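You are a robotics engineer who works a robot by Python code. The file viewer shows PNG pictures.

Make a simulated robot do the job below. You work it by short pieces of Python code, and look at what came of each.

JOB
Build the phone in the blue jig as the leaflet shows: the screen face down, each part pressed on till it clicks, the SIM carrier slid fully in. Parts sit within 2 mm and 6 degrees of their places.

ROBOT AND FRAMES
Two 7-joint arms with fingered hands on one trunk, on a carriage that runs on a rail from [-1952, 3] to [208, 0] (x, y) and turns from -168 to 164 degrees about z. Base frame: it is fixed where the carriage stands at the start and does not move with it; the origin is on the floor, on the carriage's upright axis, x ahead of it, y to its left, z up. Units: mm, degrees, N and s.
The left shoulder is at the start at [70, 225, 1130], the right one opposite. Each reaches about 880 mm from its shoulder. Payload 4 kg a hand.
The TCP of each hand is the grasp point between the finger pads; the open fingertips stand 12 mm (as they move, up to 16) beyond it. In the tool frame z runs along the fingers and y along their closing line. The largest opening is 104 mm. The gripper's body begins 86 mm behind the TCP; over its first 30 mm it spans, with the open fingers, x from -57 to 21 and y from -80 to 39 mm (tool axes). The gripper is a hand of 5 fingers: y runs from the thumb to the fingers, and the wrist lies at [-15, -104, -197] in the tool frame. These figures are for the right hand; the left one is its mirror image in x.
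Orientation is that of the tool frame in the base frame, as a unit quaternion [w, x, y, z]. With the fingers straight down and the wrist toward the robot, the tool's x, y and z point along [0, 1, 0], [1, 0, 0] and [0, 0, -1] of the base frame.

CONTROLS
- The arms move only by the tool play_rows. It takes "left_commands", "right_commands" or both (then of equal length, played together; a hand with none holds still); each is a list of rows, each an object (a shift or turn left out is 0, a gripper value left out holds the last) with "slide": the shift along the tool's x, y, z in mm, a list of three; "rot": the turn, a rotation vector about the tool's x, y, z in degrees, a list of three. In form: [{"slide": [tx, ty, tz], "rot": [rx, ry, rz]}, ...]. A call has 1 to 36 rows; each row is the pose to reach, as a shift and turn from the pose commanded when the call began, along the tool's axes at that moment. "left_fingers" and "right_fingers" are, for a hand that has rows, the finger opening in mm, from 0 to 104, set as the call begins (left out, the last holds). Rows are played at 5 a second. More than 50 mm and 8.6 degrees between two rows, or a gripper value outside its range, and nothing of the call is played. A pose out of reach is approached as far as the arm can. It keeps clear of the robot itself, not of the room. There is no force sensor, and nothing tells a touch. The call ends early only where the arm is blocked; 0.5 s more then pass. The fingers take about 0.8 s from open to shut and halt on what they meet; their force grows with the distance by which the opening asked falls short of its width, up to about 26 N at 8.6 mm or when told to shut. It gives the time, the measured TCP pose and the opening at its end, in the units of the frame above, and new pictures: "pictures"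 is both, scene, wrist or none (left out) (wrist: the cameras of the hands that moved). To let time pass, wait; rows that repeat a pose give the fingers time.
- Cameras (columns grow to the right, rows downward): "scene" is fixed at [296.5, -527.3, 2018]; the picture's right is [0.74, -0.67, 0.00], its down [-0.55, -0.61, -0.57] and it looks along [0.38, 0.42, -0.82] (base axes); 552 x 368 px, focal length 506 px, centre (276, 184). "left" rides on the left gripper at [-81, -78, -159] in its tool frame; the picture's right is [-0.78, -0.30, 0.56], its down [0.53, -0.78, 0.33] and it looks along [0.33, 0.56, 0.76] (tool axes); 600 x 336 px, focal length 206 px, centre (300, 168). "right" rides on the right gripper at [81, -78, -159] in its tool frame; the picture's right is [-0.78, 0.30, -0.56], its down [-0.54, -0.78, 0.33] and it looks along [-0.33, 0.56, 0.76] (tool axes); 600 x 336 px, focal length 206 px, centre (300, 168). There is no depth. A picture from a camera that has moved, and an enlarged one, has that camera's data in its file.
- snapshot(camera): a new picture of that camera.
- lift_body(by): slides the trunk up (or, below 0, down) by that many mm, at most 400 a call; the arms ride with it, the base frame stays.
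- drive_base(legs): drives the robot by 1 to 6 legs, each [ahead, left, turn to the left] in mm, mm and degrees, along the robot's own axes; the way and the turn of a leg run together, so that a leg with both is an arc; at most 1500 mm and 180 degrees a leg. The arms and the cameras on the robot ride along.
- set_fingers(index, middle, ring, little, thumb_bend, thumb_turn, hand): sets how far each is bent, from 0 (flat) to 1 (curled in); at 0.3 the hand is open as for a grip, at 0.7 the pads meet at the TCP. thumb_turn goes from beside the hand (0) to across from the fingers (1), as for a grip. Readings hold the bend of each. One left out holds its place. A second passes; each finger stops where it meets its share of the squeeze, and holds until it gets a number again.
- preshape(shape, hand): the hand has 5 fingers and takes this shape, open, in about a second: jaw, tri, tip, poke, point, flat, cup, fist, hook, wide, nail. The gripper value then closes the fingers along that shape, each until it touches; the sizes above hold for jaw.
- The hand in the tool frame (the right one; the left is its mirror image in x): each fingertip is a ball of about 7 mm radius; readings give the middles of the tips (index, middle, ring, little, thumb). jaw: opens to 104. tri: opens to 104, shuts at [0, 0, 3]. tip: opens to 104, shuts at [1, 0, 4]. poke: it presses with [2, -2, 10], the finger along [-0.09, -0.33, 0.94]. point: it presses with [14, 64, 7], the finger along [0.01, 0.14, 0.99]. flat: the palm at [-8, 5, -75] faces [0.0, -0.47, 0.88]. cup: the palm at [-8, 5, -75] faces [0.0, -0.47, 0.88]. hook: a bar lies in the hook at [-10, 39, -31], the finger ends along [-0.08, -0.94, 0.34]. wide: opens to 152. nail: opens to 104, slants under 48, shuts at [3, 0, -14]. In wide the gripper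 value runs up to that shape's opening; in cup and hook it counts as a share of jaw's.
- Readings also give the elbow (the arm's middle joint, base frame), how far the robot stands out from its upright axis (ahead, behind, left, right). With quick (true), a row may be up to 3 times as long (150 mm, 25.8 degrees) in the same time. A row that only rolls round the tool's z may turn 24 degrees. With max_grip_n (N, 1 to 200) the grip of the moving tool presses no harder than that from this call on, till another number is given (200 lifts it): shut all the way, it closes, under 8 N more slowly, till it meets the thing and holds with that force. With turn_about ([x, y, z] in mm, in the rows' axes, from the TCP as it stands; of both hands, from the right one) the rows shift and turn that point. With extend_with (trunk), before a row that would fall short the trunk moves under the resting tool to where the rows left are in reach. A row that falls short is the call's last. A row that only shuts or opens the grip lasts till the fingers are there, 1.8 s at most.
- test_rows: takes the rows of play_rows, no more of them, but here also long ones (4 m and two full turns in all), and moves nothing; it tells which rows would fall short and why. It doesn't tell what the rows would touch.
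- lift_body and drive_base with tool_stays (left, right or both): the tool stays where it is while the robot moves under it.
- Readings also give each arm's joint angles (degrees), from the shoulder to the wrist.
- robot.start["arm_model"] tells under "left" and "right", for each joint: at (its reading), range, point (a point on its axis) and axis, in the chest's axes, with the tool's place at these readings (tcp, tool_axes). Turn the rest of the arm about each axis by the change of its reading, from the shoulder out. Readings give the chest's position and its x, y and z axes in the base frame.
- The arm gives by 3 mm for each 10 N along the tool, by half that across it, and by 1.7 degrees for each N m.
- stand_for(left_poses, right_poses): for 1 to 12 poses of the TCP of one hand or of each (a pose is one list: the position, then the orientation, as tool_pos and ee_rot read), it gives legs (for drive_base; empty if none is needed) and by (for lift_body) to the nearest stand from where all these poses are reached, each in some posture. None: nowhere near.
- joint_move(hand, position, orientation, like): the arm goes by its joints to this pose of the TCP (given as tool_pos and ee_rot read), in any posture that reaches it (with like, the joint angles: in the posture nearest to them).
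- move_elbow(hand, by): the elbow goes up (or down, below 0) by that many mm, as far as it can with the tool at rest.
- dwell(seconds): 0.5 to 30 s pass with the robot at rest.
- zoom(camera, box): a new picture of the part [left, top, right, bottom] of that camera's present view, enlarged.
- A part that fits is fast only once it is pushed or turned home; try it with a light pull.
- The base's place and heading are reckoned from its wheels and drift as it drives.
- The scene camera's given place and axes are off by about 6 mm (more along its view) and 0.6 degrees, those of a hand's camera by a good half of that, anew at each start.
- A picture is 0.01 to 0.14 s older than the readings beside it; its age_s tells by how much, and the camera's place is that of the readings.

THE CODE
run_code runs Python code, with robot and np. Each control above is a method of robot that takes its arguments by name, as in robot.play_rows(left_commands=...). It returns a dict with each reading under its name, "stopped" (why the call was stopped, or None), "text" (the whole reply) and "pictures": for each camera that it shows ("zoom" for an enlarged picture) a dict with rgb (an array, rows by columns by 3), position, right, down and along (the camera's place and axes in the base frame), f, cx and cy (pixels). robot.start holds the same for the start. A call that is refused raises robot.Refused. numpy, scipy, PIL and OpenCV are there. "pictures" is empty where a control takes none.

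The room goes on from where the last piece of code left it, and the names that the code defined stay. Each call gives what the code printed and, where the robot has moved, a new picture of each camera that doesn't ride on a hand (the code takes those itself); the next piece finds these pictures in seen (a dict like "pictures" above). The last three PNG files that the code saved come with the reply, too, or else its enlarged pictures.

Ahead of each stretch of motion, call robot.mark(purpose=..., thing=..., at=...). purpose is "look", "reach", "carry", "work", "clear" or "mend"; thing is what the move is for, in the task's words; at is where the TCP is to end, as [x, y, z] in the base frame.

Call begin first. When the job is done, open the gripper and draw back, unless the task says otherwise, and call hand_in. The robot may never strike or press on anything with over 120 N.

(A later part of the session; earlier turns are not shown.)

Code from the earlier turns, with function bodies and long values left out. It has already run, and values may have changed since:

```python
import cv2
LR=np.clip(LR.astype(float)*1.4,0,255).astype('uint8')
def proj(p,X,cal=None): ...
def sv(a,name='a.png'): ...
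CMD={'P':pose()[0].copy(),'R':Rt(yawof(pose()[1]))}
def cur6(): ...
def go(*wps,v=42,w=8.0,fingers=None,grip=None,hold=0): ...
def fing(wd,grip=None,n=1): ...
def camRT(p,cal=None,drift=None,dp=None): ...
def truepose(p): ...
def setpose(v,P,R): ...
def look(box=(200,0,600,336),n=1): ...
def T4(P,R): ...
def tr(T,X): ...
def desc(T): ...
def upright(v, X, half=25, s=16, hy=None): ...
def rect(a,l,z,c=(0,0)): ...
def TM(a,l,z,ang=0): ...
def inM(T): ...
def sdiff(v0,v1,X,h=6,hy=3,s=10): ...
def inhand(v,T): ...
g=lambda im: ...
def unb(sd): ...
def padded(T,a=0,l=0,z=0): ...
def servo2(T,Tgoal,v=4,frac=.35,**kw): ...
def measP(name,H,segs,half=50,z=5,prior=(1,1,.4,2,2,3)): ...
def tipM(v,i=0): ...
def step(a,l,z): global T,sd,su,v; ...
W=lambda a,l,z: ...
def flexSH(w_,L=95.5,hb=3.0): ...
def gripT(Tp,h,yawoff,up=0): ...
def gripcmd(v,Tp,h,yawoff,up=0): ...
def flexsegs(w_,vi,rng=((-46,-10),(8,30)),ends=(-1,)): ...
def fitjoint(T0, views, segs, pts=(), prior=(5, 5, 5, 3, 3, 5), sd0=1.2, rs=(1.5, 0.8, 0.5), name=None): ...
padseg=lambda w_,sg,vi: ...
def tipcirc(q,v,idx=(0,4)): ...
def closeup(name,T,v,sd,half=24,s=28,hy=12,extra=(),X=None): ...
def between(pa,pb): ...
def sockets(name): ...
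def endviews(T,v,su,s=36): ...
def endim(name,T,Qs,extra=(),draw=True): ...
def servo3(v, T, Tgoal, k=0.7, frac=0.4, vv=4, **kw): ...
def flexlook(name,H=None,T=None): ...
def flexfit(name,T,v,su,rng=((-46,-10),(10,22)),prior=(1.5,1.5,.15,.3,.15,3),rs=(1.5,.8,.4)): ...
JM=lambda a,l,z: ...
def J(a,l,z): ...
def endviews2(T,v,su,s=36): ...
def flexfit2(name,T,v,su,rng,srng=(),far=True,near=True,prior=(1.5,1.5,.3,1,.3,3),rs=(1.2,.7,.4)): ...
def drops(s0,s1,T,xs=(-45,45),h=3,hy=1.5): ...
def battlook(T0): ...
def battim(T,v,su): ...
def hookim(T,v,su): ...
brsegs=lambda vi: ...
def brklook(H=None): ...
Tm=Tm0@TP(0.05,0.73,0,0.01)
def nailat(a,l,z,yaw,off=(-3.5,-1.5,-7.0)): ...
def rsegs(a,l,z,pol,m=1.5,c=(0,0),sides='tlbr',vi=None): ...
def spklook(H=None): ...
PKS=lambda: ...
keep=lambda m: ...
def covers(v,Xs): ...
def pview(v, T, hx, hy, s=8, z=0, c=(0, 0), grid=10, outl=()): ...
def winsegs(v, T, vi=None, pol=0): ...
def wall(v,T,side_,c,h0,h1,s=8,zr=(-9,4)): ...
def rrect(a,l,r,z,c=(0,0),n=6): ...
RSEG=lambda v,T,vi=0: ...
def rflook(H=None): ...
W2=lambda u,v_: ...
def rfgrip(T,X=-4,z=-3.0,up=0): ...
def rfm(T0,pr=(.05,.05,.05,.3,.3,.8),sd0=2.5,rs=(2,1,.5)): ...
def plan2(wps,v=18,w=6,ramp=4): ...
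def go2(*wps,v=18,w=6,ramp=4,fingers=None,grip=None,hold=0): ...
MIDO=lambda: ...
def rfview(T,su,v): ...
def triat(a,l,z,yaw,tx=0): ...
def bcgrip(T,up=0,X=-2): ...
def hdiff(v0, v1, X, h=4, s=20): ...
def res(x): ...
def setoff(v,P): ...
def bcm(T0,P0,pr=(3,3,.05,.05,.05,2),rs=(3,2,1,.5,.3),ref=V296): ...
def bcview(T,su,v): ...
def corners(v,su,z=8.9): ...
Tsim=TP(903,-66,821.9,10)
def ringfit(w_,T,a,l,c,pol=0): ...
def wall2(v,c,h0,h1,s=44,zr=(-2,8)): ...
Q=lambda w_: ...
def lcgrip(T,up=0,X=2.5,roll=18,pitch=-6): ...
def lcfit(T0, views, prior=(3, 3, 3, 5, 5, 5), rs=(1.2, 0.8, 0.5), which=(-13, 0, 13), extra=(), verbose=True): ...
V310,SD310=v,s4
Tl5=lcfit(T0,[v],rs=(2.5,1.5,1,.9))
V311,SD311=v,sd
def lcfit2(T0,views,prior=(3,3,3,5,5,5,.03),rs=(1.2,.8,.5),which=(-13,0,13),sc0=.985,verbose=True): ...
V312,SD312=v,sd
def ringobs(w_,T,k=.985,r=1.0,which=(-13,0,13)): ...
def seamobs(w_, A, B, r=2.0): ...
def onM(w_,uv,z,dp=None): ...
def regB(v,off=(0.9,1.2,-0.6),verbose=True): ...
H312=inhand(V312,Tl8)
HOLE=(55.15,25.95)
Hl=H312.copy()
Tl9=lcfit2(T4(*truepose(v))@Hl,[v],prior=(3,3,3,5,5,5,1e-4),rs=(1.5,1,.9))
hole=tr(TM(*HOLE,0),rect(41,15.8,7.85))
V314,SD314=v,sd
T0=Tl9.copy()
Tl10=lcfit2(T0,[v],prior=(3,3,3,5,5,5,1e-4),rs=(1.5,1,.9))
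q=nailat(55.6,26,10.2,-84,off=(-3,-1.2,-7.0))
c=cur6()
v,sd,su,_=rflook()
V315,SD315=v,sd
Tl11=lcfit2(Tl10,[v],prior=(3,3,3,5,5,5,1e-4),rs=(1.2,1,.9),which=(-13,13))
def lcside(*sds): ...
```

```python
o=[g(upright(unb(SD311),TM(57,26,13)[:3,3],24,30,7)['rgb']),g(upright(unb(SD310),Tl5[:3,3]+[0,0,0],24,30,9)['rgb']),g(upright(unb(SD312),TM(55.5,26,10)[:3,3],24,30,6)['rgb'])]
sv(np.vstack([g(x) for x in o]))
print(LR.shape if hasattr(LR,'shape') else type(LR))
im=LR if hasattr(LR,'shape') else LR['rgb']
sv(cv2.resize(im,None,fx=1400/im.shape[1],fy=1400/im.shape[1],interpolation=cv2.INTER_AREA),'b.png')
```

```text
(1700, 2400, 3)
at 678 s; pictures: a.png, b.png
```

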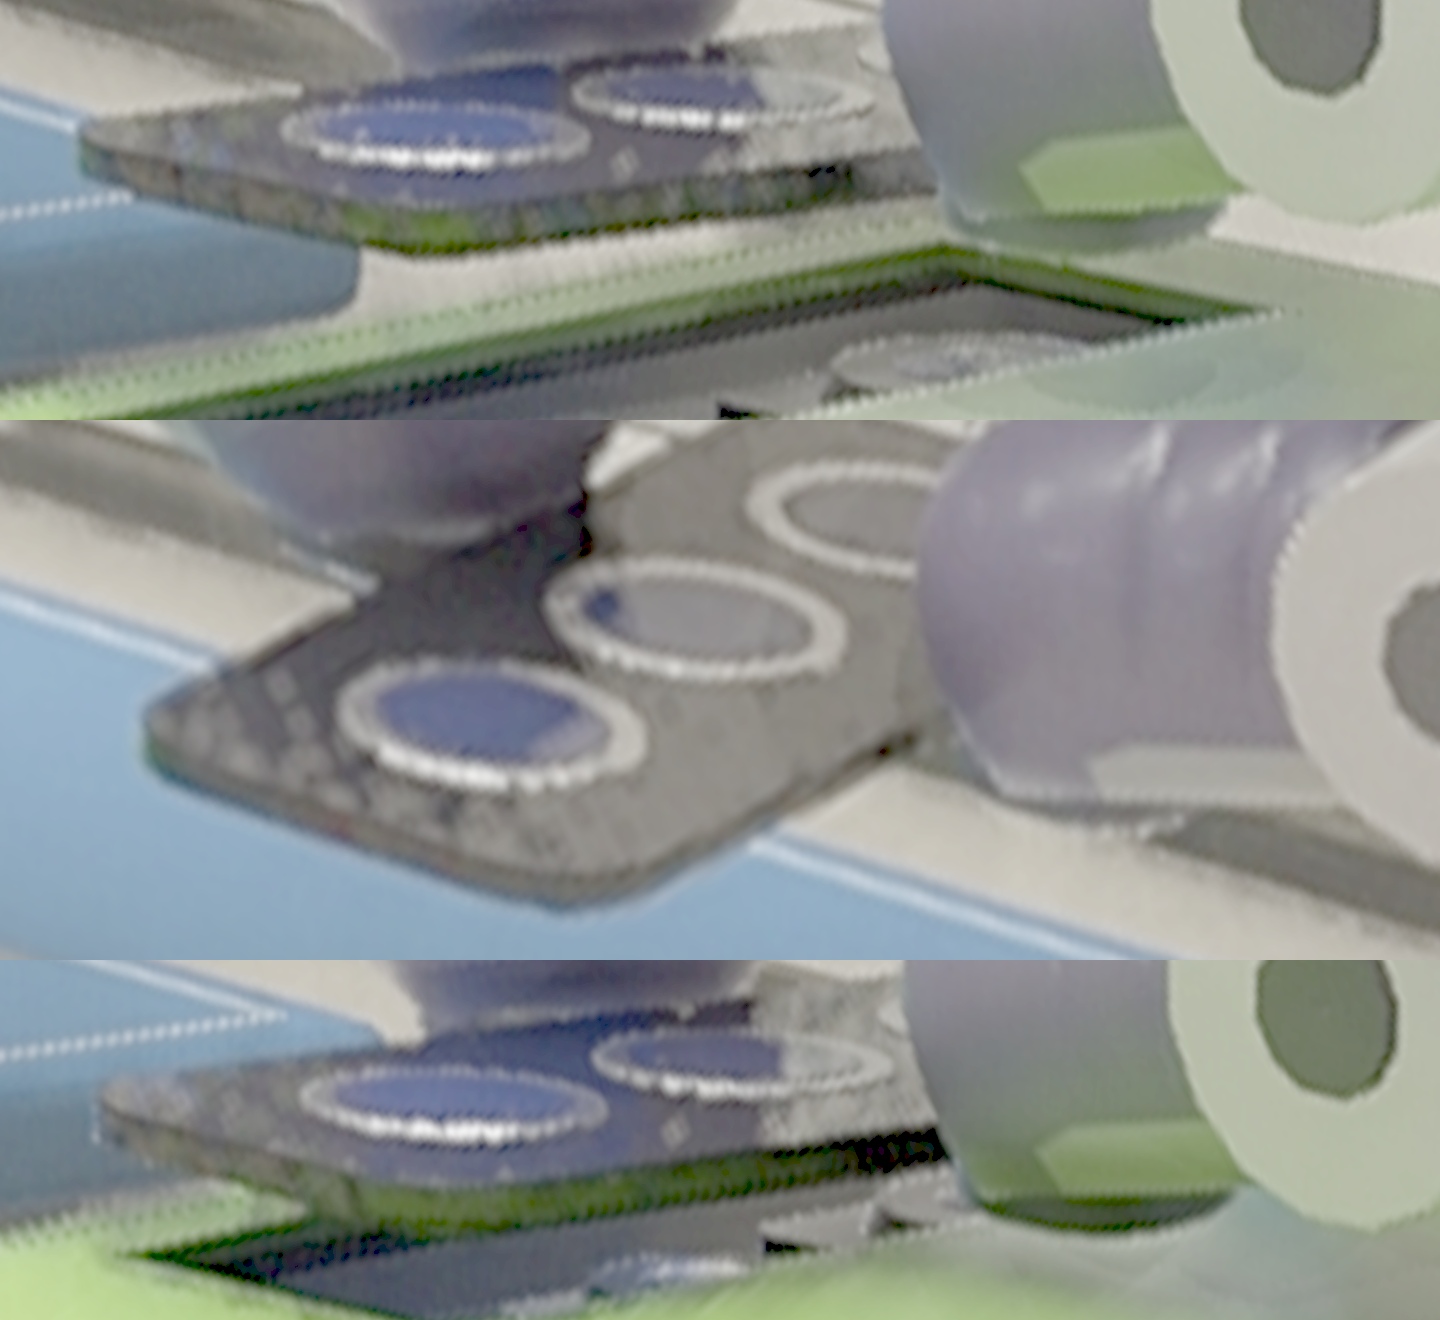

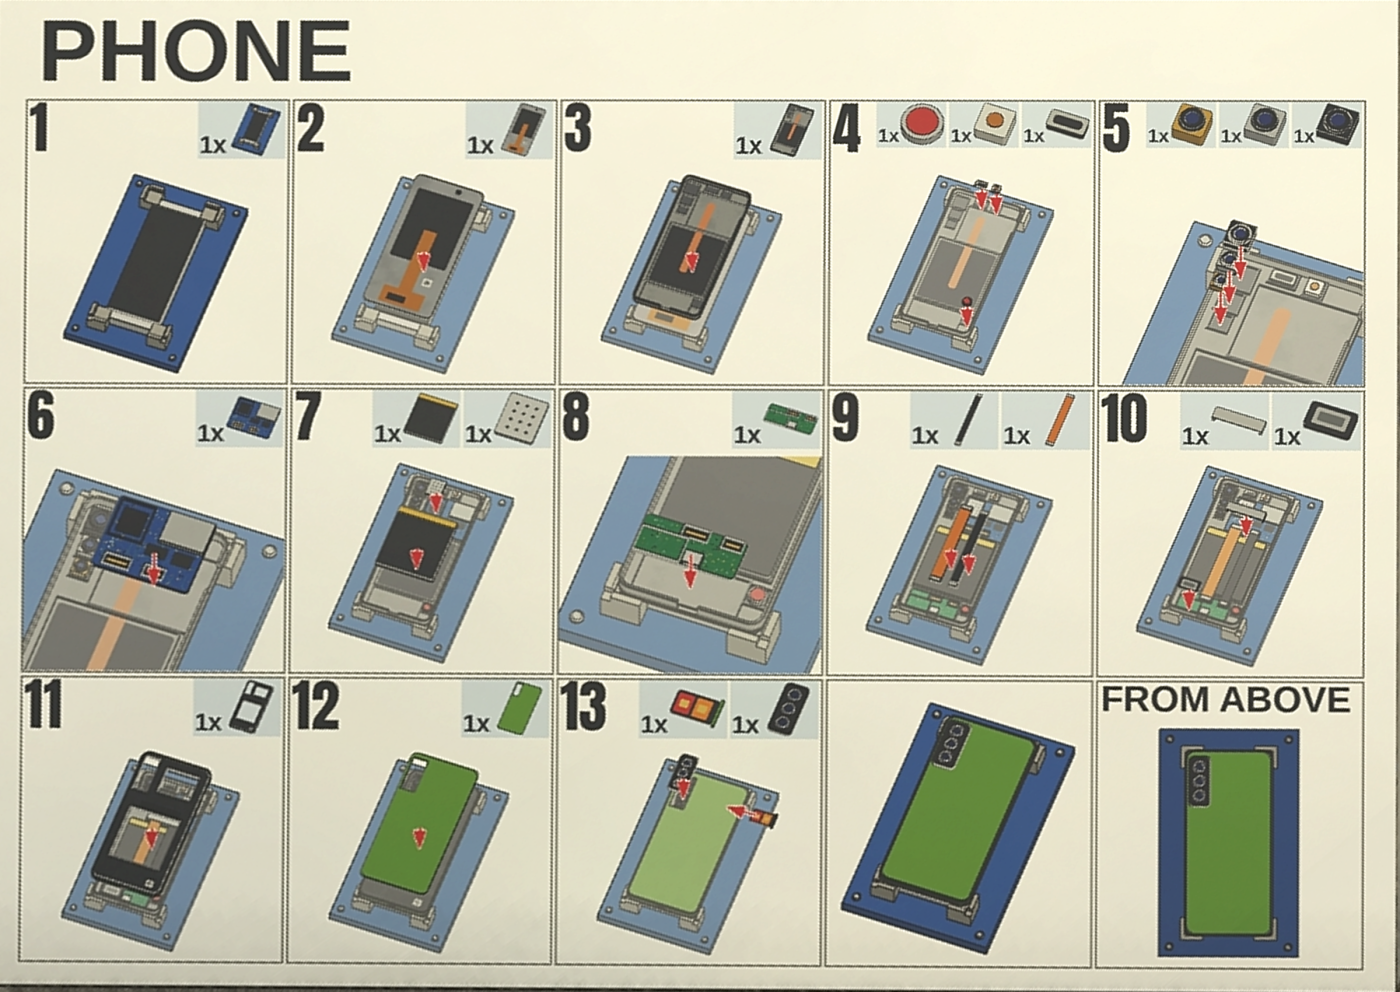

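```python
c=cur6(); Q0=c.copy()
go(list(c+JM(.5,0,-2.5)),list(c+JM(.7,0,-6.5)),v=1.6,hold=1)
v,sd,su,_=rflook(); setpose(v,*v['raw']); regB(v); V316,SD316=v,sd
T0=TM(55.2,26,9.4)
Tl12=lcfit2(T0,[v],prior=(3,3,3,5,5,5,1e-4),rs=(1.5,1,.9),which=(-13,13)); print(inM(Tl12),desc(inhand(v,Tl12)),tipM(v,0),tipM(v,4))
sv(closeup('lens',Tl12,v,su,half=30,s=22,hy=14,extra=[hole]))
sv(lcside(SD315,sd),'b.png')
```

```text
t 679.7 at [ 940.7 -196.2  850.2] err [-1.46 -1.52  4.45] rot err [-0.23 -0.01 -0.04] w 4.8
side reg 7 [-1.47 -0.23  0.09 -0.05  0.05 -0.11]
updTm: too few 0
regM pts 1 inl 24 dp [ 0.45  0.89 -0.31  0.    0.06  0.03] true [ 941.15 -195.31  849.89] -cmd [-1.01 -0.63  4.14]
regB [(37, 0.01), (37, -0.01), (37, -0.02), (-37, 0.0), (-37, 0.01), (-37, 0.01), (-81, -0.01), (-81, 0.0), (81, 0.19), (81, -0.09), (81, -0.02)] true-raw [ 0.87  0.48 -0.75] rot [ 0.01  0.02 -0.24] true-cmd [-1.6  -1.77  3.14]
lcfit2 [27, 5] rms 0.14 scale 0.9850
[54.87 26.09  9.5   0.69 -1.55 -1.57] [ -3.19  -3.75  -9.86  -3.09   1.64 178.57] [53.61 15.1  15.96] [55.18 28.75 16.93]
at 680 s; pictures: scene, a.png, b.png
```

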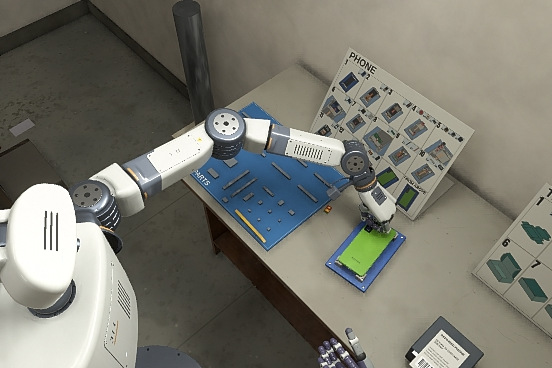

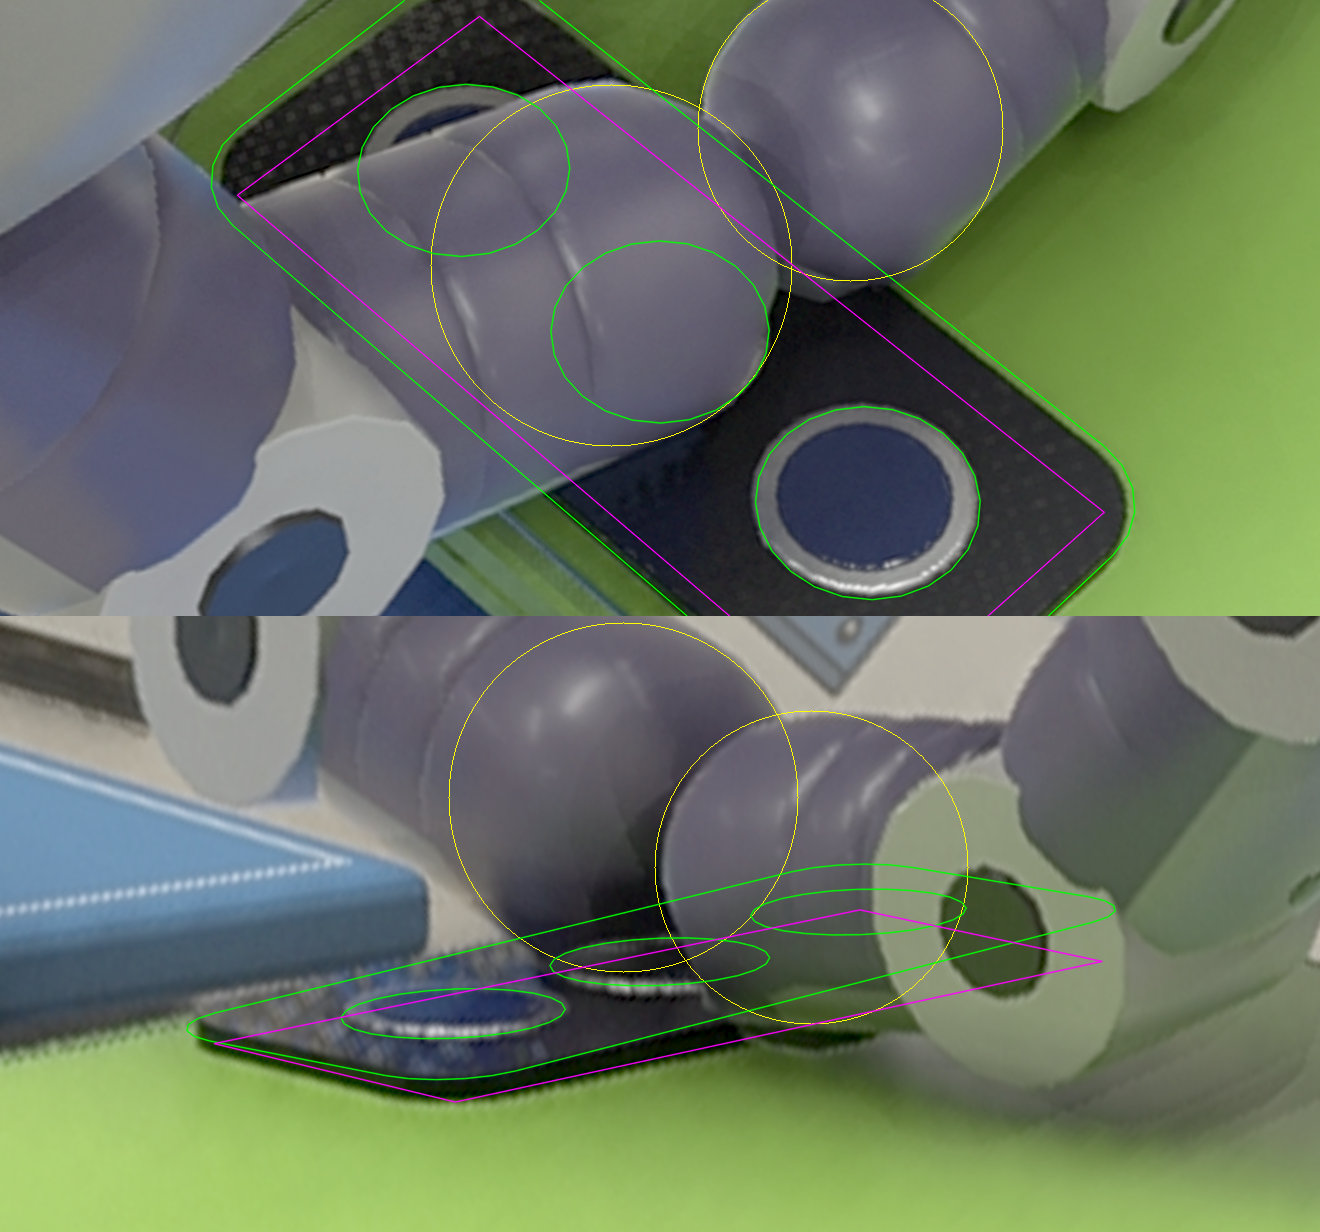

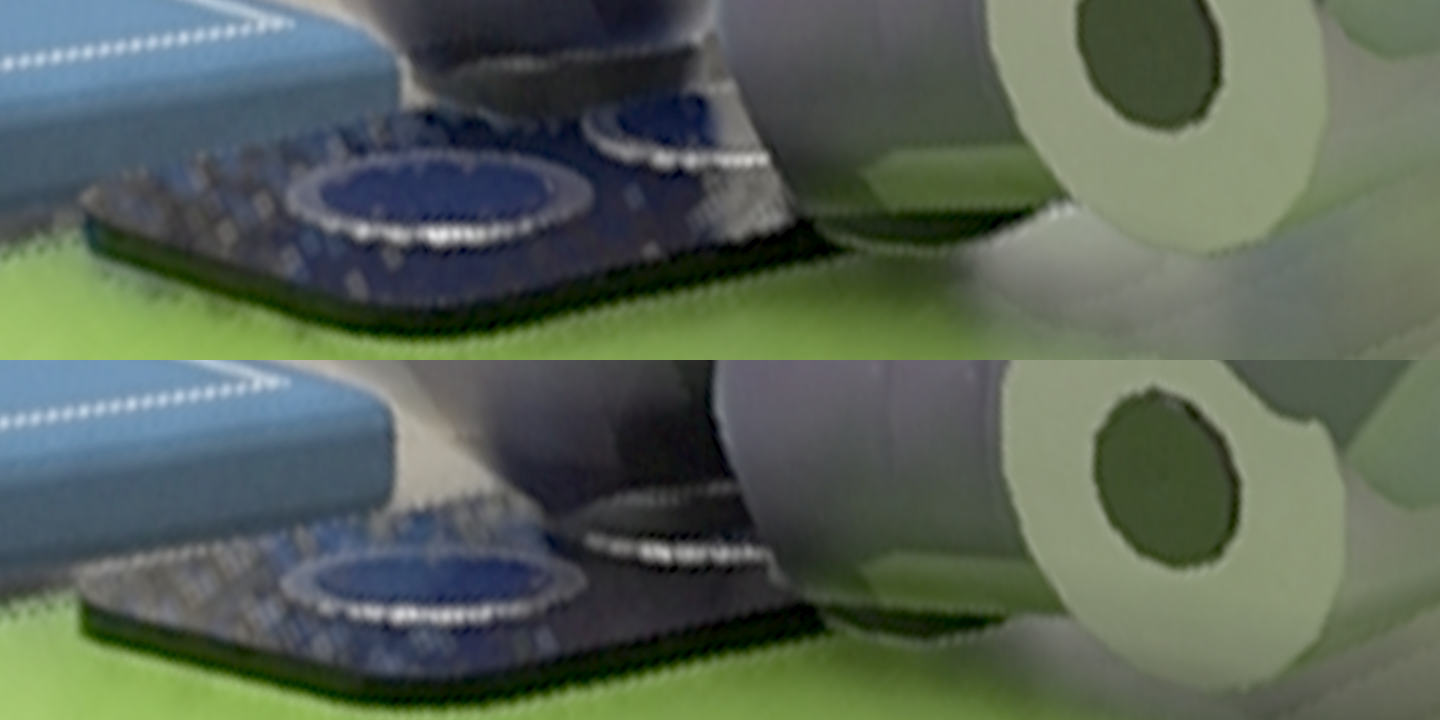

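```python
c=cur6(); e=c+[-4,6,26,4,0,0]
robot.mark(purpose='clear',thing='camera cover',at=e[:3].tolist())
go(list(c+[0,0,10,0,0,0]),list(e),v=7)
v,sd,su,_=rflook(); setpose(v,*v['raw']); regB(v); V317,SD317=v,sd
Tl13=lcfit2(TM(55.2,26,9.1),[v],prior=(3,3,3,5,5,5,1e-4),rs=(1.5,1,.9)); print(inM(Tl13))
sv(closeup('lens',Tl13,v,su,half=30,s=22,hy=14,extra=[hole]))
sv(lcside(SD314,SD316,sd),'b.png')
for X in (TM(42.3,26,9.2),TM(33.5,33,8.6),TM(45,16.5,8.6)): print(sdiff(SD316,sd,X[:3,3],3.5,1.5))
```

```text
t 681.3 at [ 938.1 -188.1  871.1] err [-0.06  0.58 -0.65] rot err [-0.01  0.11 -0.02] w 5.4
side reg 7 [-0.83 -0.18 -0.05 -0.07  0.09 -0.12]
updTm: too few 0
regM pts 1 inl 23 dp [-0.84  0.55 -0.75  0.11 -0.1  -0.14] true [ 937.26 -187.55  870.35] -cmd [-0.9   1.13 -1.4 ]
regB [(37, -0.03), (37, -0.01), (37, 0.01), (-37, 0.01), (-37, 0.0), (-37, -0.02), (-81, 0.0), (-81, 0.0), (81, -0.51), (81, 0.01), (81, 0.02)] true-raw [ 0.82  0.21 -1.12] rot [-0.12 -0.   -0.06] true-cmd [-1.15  0.74 -1.43]
lcfit2 [28, 21] rms 0.13 scale 0.9850
[54.79 26.12  9.78  0.55 -1.73 -1.25]
[ 0.08 -0.27  0.77]
[ 0.06 -0.19  0.98]
[-1.31  0.2   0.92]
at 681 s; pictures: scene, a.png, b.png
```

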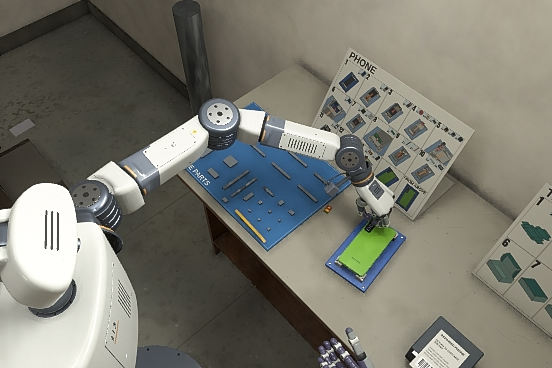

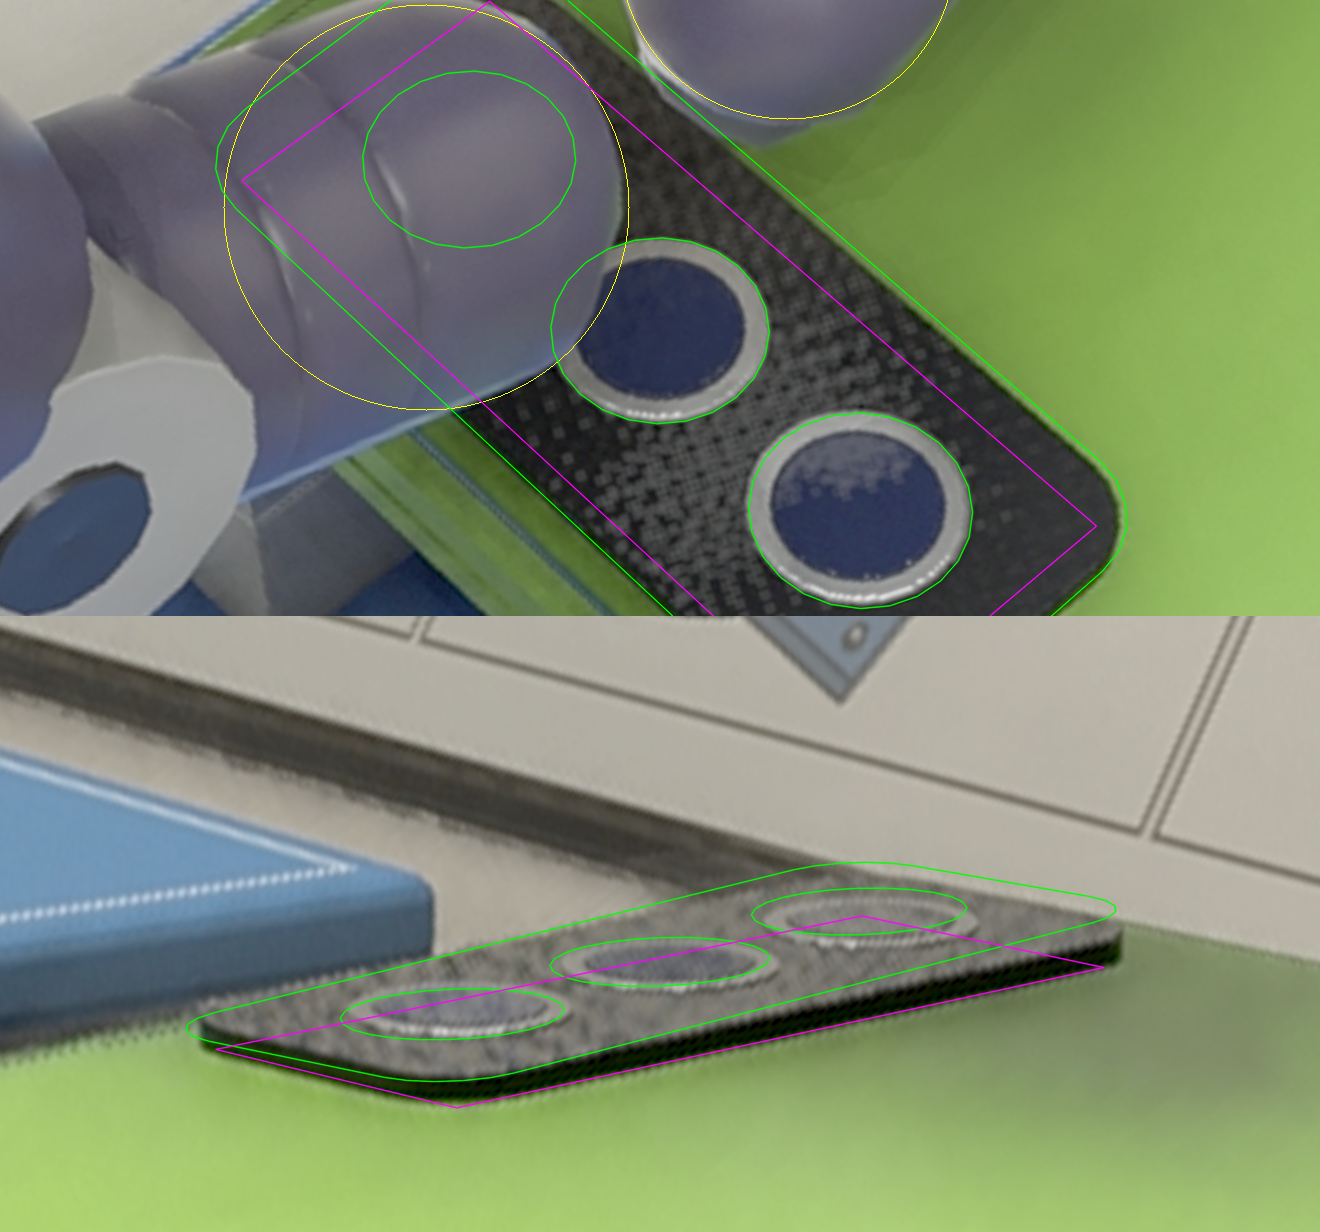

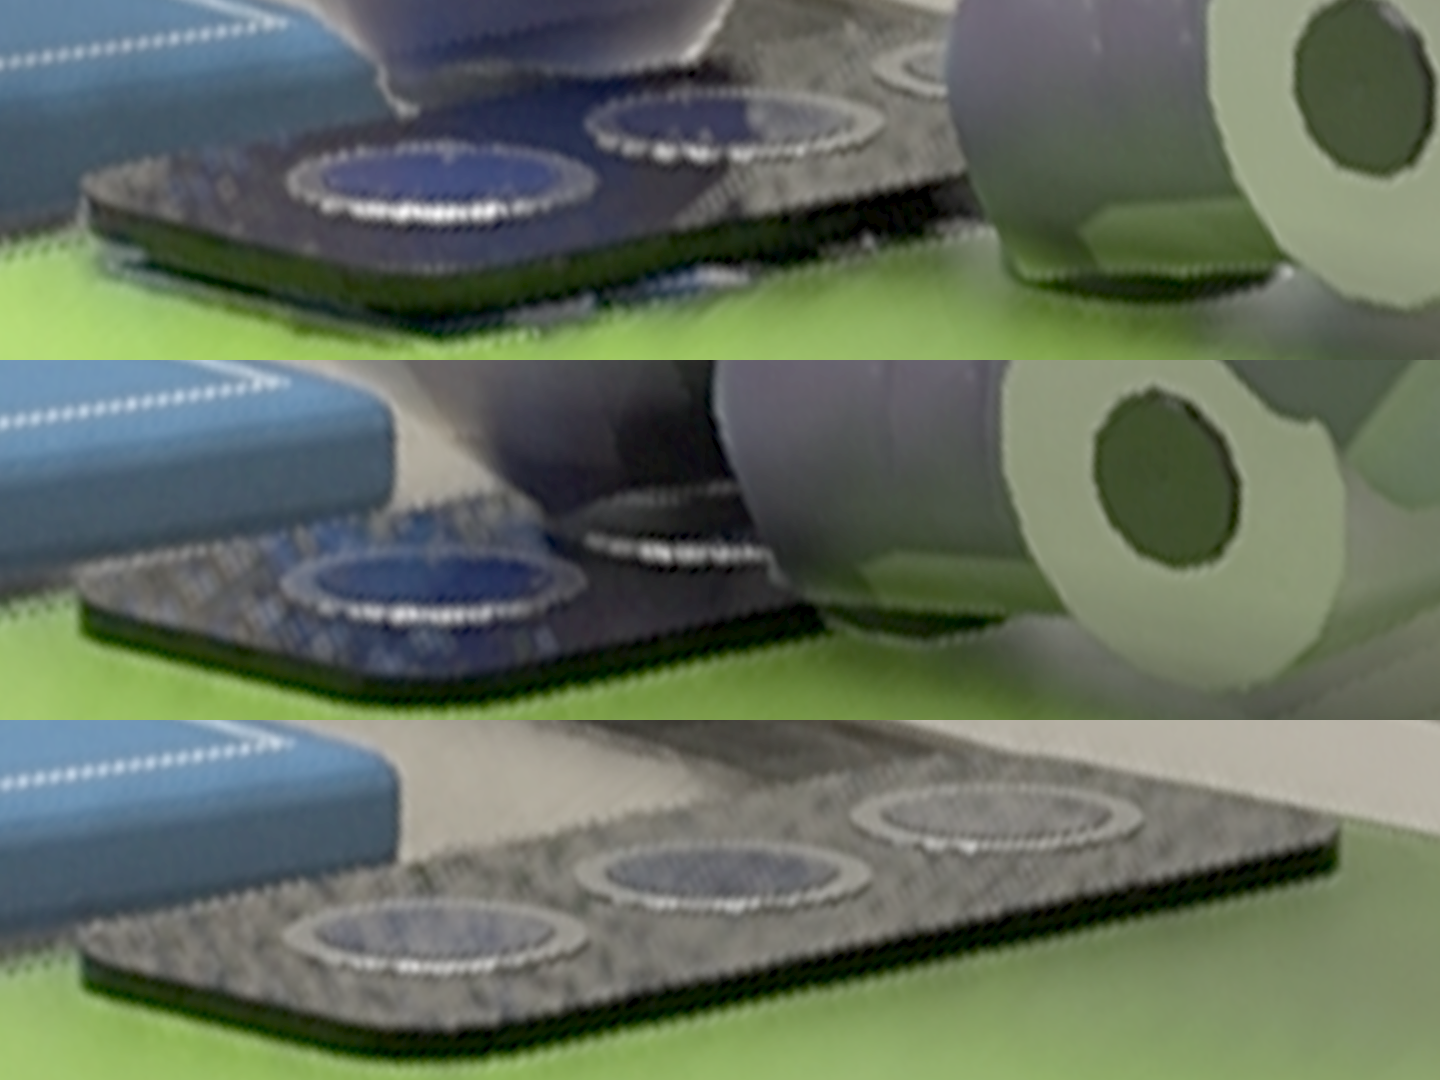

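```python
v=look((200,0,600,336)); setpose(v,*v['raw']); regB(v); V317=v
out=[]
for n in (99,100,277,278,292,307,308,310,317):
    w_=globals()['V%d'%n]; im=pview(w_,Tsim,18,13,s=13,z=0,c=(4,0),grid=5); cv2.putText(im,str(n),(20,60),0,1,(255,0,0),2); out.append(im)
    print(n,tr(np.linalg.inv(Tsim),camRT(w_)[1]).round(0))
sv(np.vstack([np.hstack(out[i:i+3]) for i in range(0,9,3)]))
o=[wall2(su,-38.6,40,72),g(upright(su,TM(57,-38,3)[:3,3],23.5,30,9)['rgb'])]
W=min(x.shape[1] for x in o); sv(np.vstack([x[:,:W] for x in o]),'b.png')
sv(g(upright(su,Tsim[:3,3],35,20,14)['rgb']),'c.png')
```

```text
regB [(37, -0.02), (37, -0.02), (37, -0.01), (-37, 0.01), (-37, 0.01), (-37, -0.01), (-81, -0.01), (-81, 0.0), (81, 0.07), (81, -0.02), (81, 0.01)] true-raw [ 0.88  0.18 -1.15] rot [-0.1   0.05 -0.1 ] true-cmd [-1.1   0.71 -1.47]
99 [-52.  43. 146.]
100 [-53.  42. 148.]
277 [ 28.   5. 192.]
278 [ 27.   6. 180.]
292 [-27. 159. 184.]
307 [-34. -11. 170.]
308 [-33.   5. 159.]
310 [-30.  19. 189.]
317 [-67. -53. 203.]
at 681 s; pictures: a.png, b.png, c.png
```

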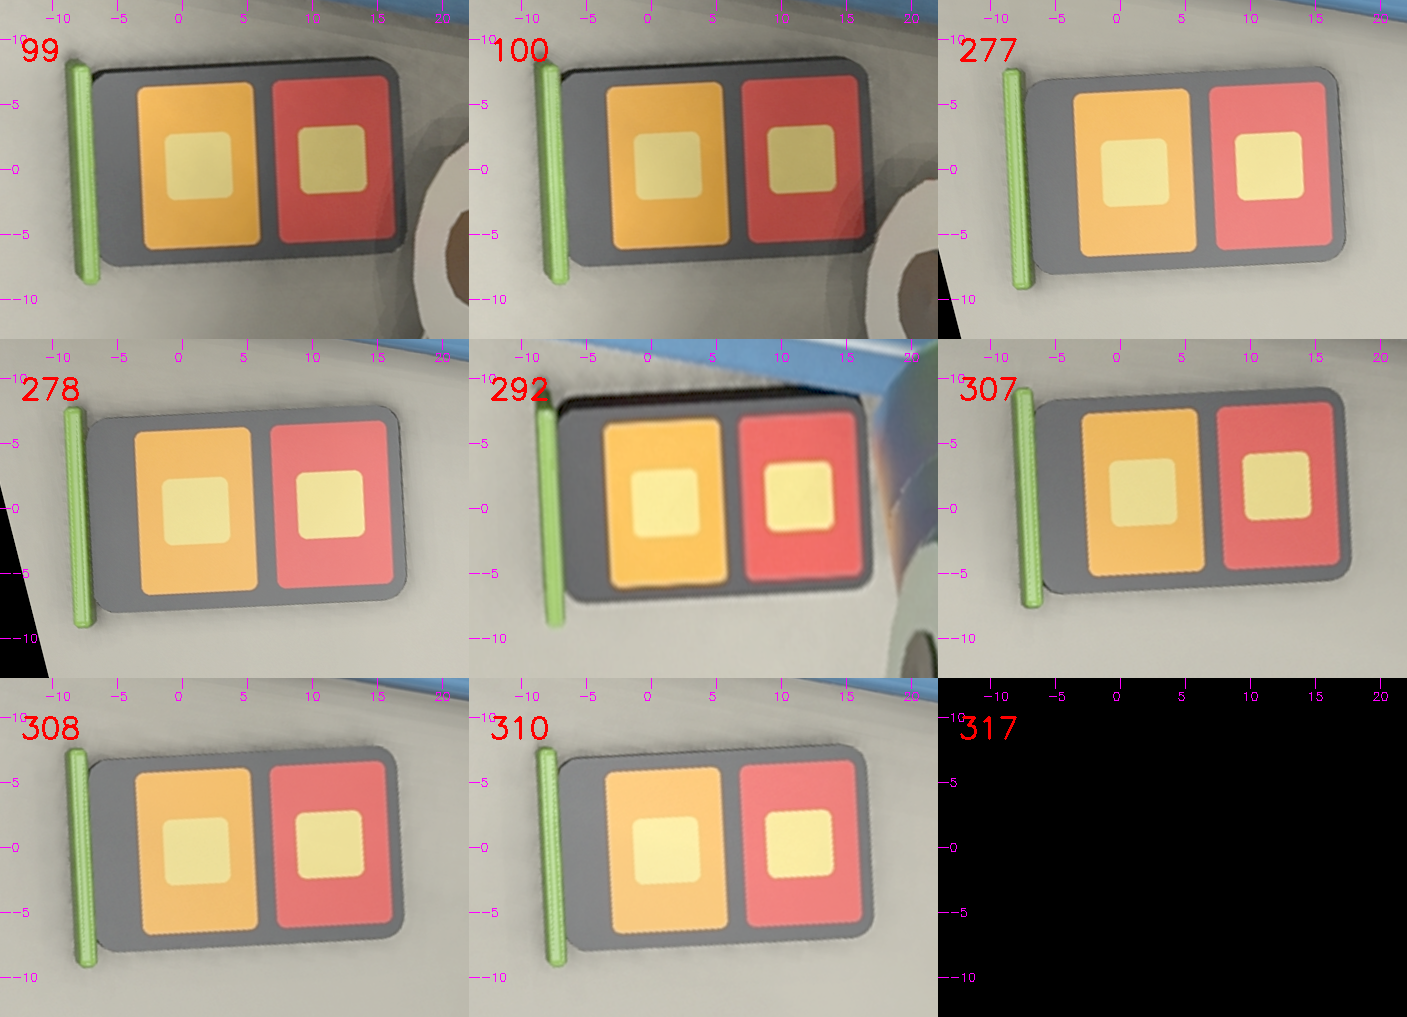

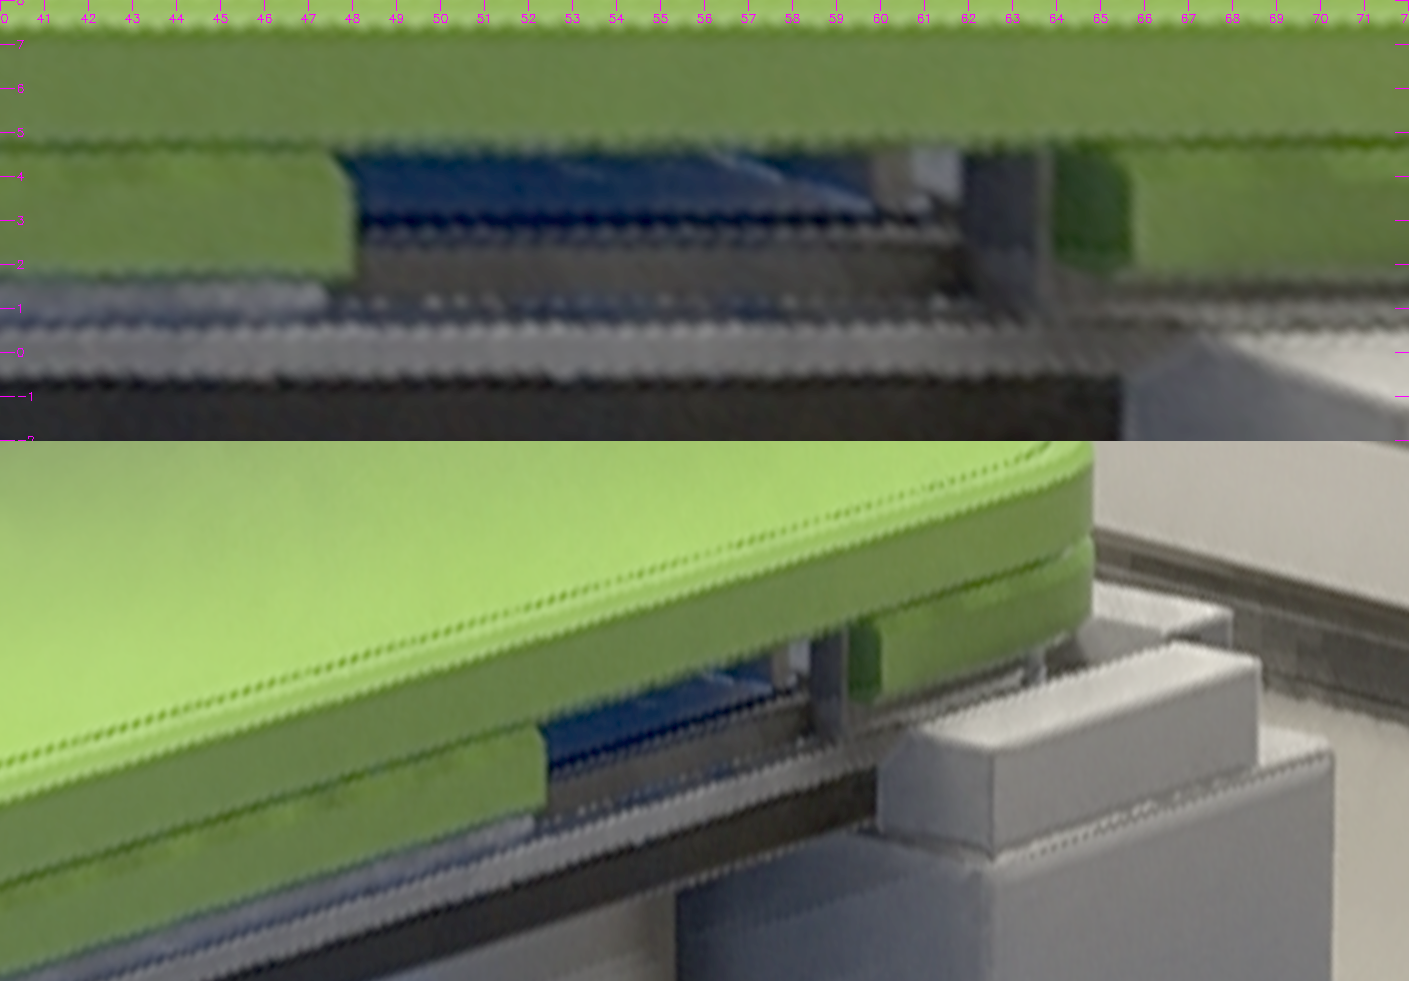

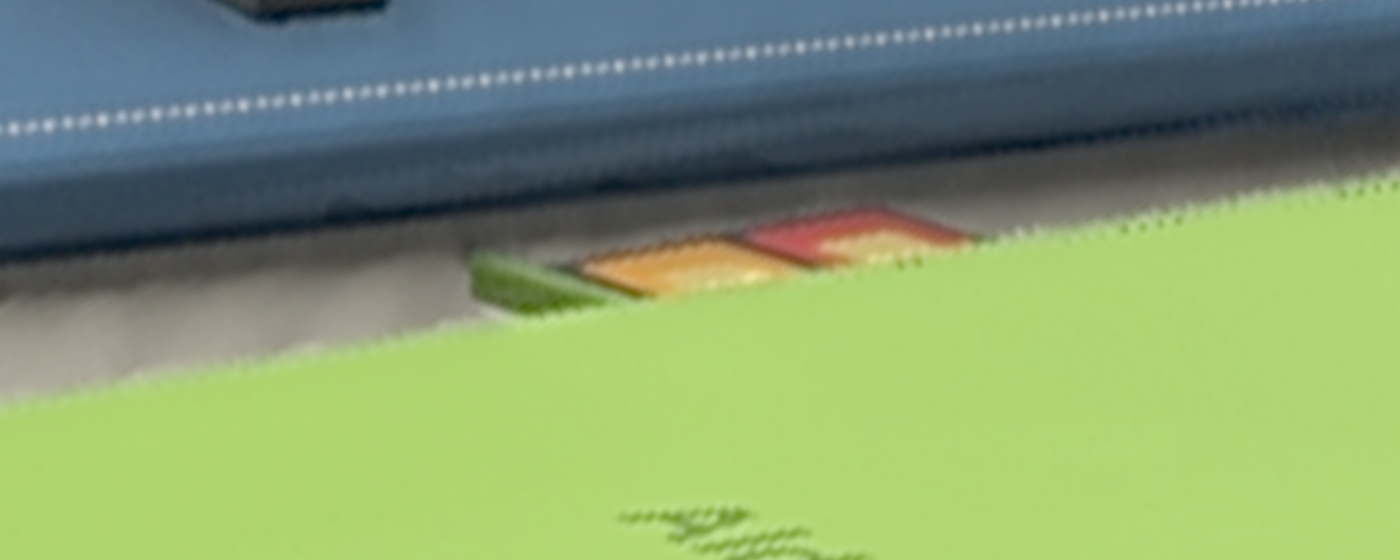

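```python
sds=[n for n in range(150,318) if 'SD%d'%n in globals()]
print(sds[:5],sds[-60:])
X=TM(57,-35,2)[:3,3]
cand=[]
for n in range(100,318):
    w_=globals().get('V%d'%n)
    if w_ is None or w_.get('cam')!='left': continue
    C=tr(np.linalg.inv(Tm),camRT(w_)[1]); uv=proj(w_,X); h,w=w_['rgb'].shape[:2]
    if C[1]<-60 and 30<uv[0]<w-30 and 30<uv[1]<h-30: cand.append((n,C.round(0)))
print(cand)
o=[]
for n in (sds[len(sds)//3],275,317):
    s_=globals().get('SD%d'%n)
    if s_ is None: continue
    im=wall2(unb(s_),-34.5,42,74,zr=(-2,7)); cv2.putText(im,str(n),(60,60),0,1,(255,0,0),2); o.append(im)
sv(np.vstack(o))
```

```text
[151, 152, 154, 159, 168] [256, 257, 258, 259, 260, 262, 263, 264, 265, 266, 267, 268, 269, 270, 271, 272, 273, 274, 275, 276, 277, 278, 280, 281, 282, 283, 284, 285, 286, 287, 288, 289, 290, 291, 292, 293, 294, 295, 296, 297, 298, 299, 300, 301, 302, 303, 304, 305, 306, 307, 308, 309, 310, 311, 312, 313, 314, 315, 316, 317]
[(130, array([-27., -88., 159.])), (131, array([-23., -87., 158.])), (132, array([-26., -82., 157.])), (133, array([-26., -82., 157.])), (134, array([-26., -82., 158.])), (135, array([-25., -84., 156.])), (136, array([-25., -84., 156.])), (137, array([-30., -87., 181.])), (138, array([-29., -87., 172.])), (139, array([-29., -87., 165.])), (140, array([-29., -87., 190.])), (146, array([-82., -79., 175.])), (147, array([-83., -82., 169.])), (148, array([-84., -81., 169.])), (149, array([-84., -81., 168.])), (150, array([-84., -80., 168.])), (151, array([-84., -80., 169.])), (152, array([-85., -82., 172.])), (153, array([-89., -78., 172.])), (154, array([-47., -99., 188.])), (155, array([ -43., -100.,  167.])), (156, array([ -48., -101.,  166.])), (157, array([ -51., -100.,  166.])), (158, array([ -54., -101.,  167.])), (159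, array([-49., -98., 192.])), (179, array([-140.,  -69.,  166.])), (180, array([-133.,  -63.,  162.])), (181, array([-135.,  -63.,  162.])), (182, array([-136.,  -64.,  162.])), (185, array([-153.,  -65.,  163.])), (186, array([-143.,  -68.,  172.])), (187, array([-144.,  -67.,  166.])), (188, array([-142.,  -67.,  194.])), (209, array([-100.,  -83.,  173.])), (210, array([-100.,  -79.,  170.])), (211, array([-100.,  -80.,  172.])), (212, array([-87., -93., 178.])), (213, array([-86., -93., 172.])), (214, array([-88., -91., 172.])), (215, array([-89., -92., 172.])), (216, array([-88., -93., 172.])), (217, array([-88., -93., 172.])), (218, array([-89., -93., 173.])), (219, array([-87., -93., 173.])), (220, array([-86., -95., 172.])), (221, array([-88., -94., 172.])), (222, array([-89., -92., 172.])), (223, array([-87., -94., 173.])), (224, array([-87., -78., 174.])), (225, array([-86., -80., 171.])), (226, array([-88., -78., 171.])), (227, array([-94., -72., 172.])), (232, array([-88., -93., 173.])), (233, array([-88., -95., 171.])), (234, array([-86., -96., 171.])), (235, array([-86., -93., 191.])), (243, array([-87., -74., 174.])), (244, array([-85., -76., 172.])), (245, array([-84., -78., 171.])), (246, array([-83., -74., 193.]))]
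at 681 s; pictures: a.png
```

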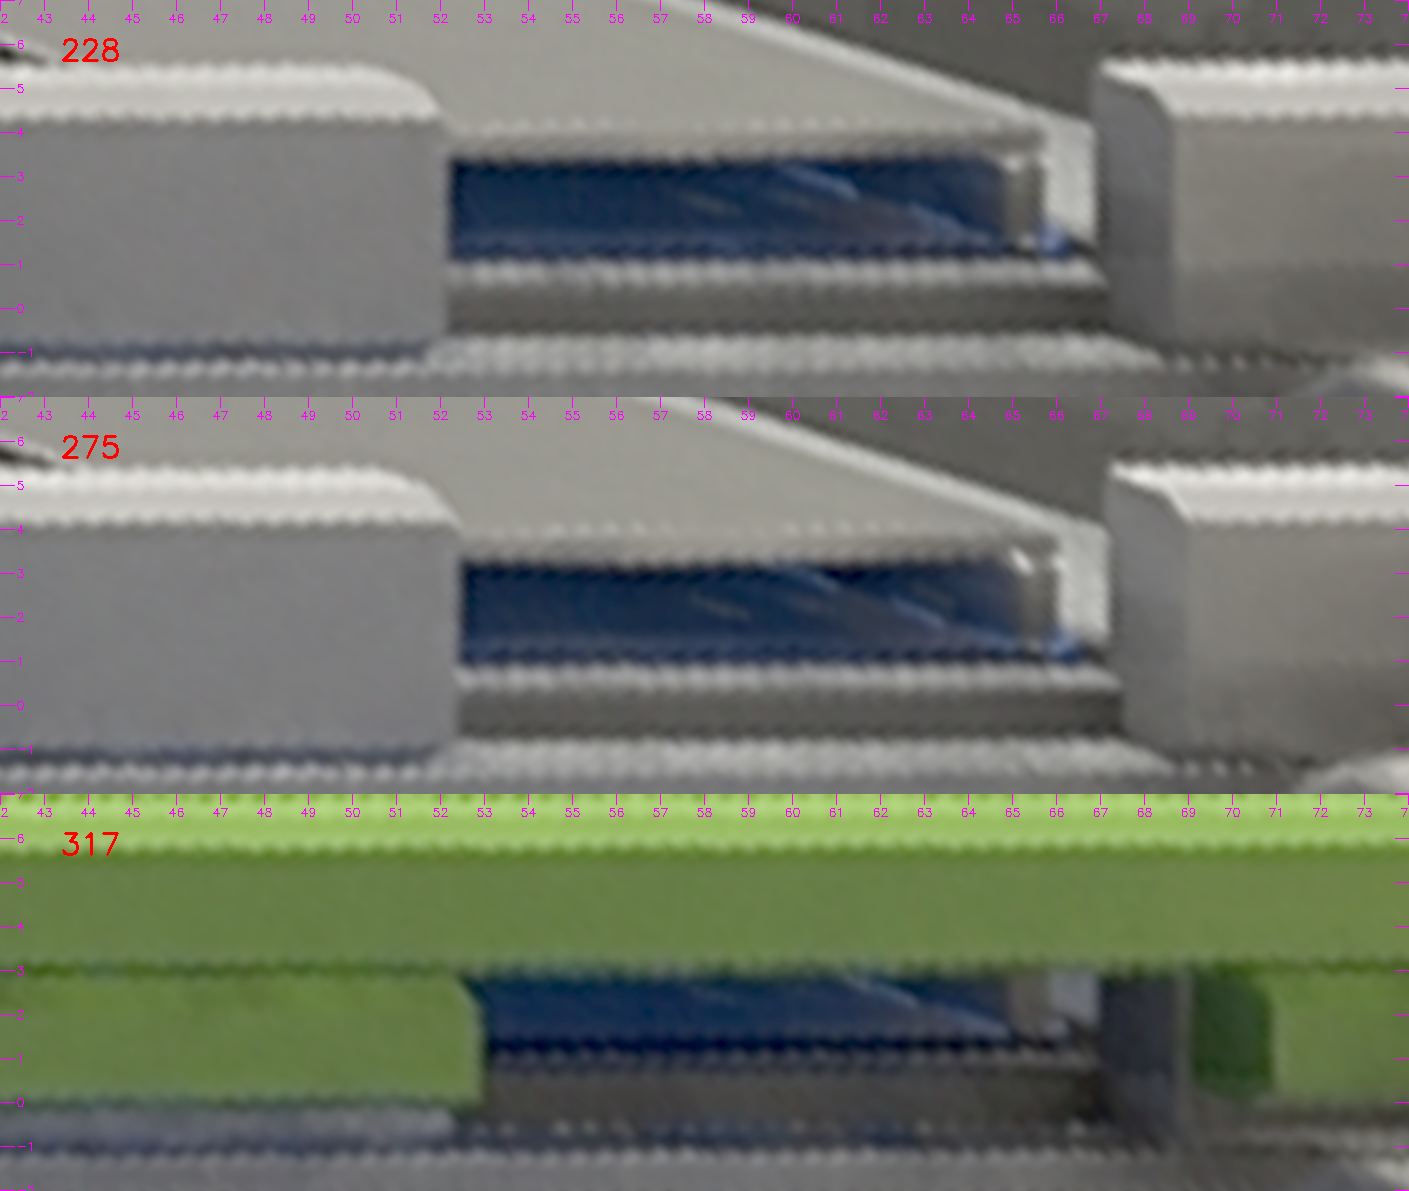

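```python
o=[]
for n in (140,154,159,235):
    w_=globals()['V%d'%n]; im=pview(w_,Tm,17,17,s=20,z=3.9,c=(57,-26),grid=2); cv2.putText(im,str(n),(60,60),0,1,(255,0,0),2); o.append(im)
sv(np.vstack([np.hstack(o[:2]),np.hstack(o[2:])]))
o=[]
for n in (140,154,159):
    im=wall2(globals()['V%d'%n],-34.5,42,74,zr=(-3,6)); o.append(im)
sv(np.vstack(o),'b.png')
```

```text
at 681 s; pictures: a.png, b.png
```

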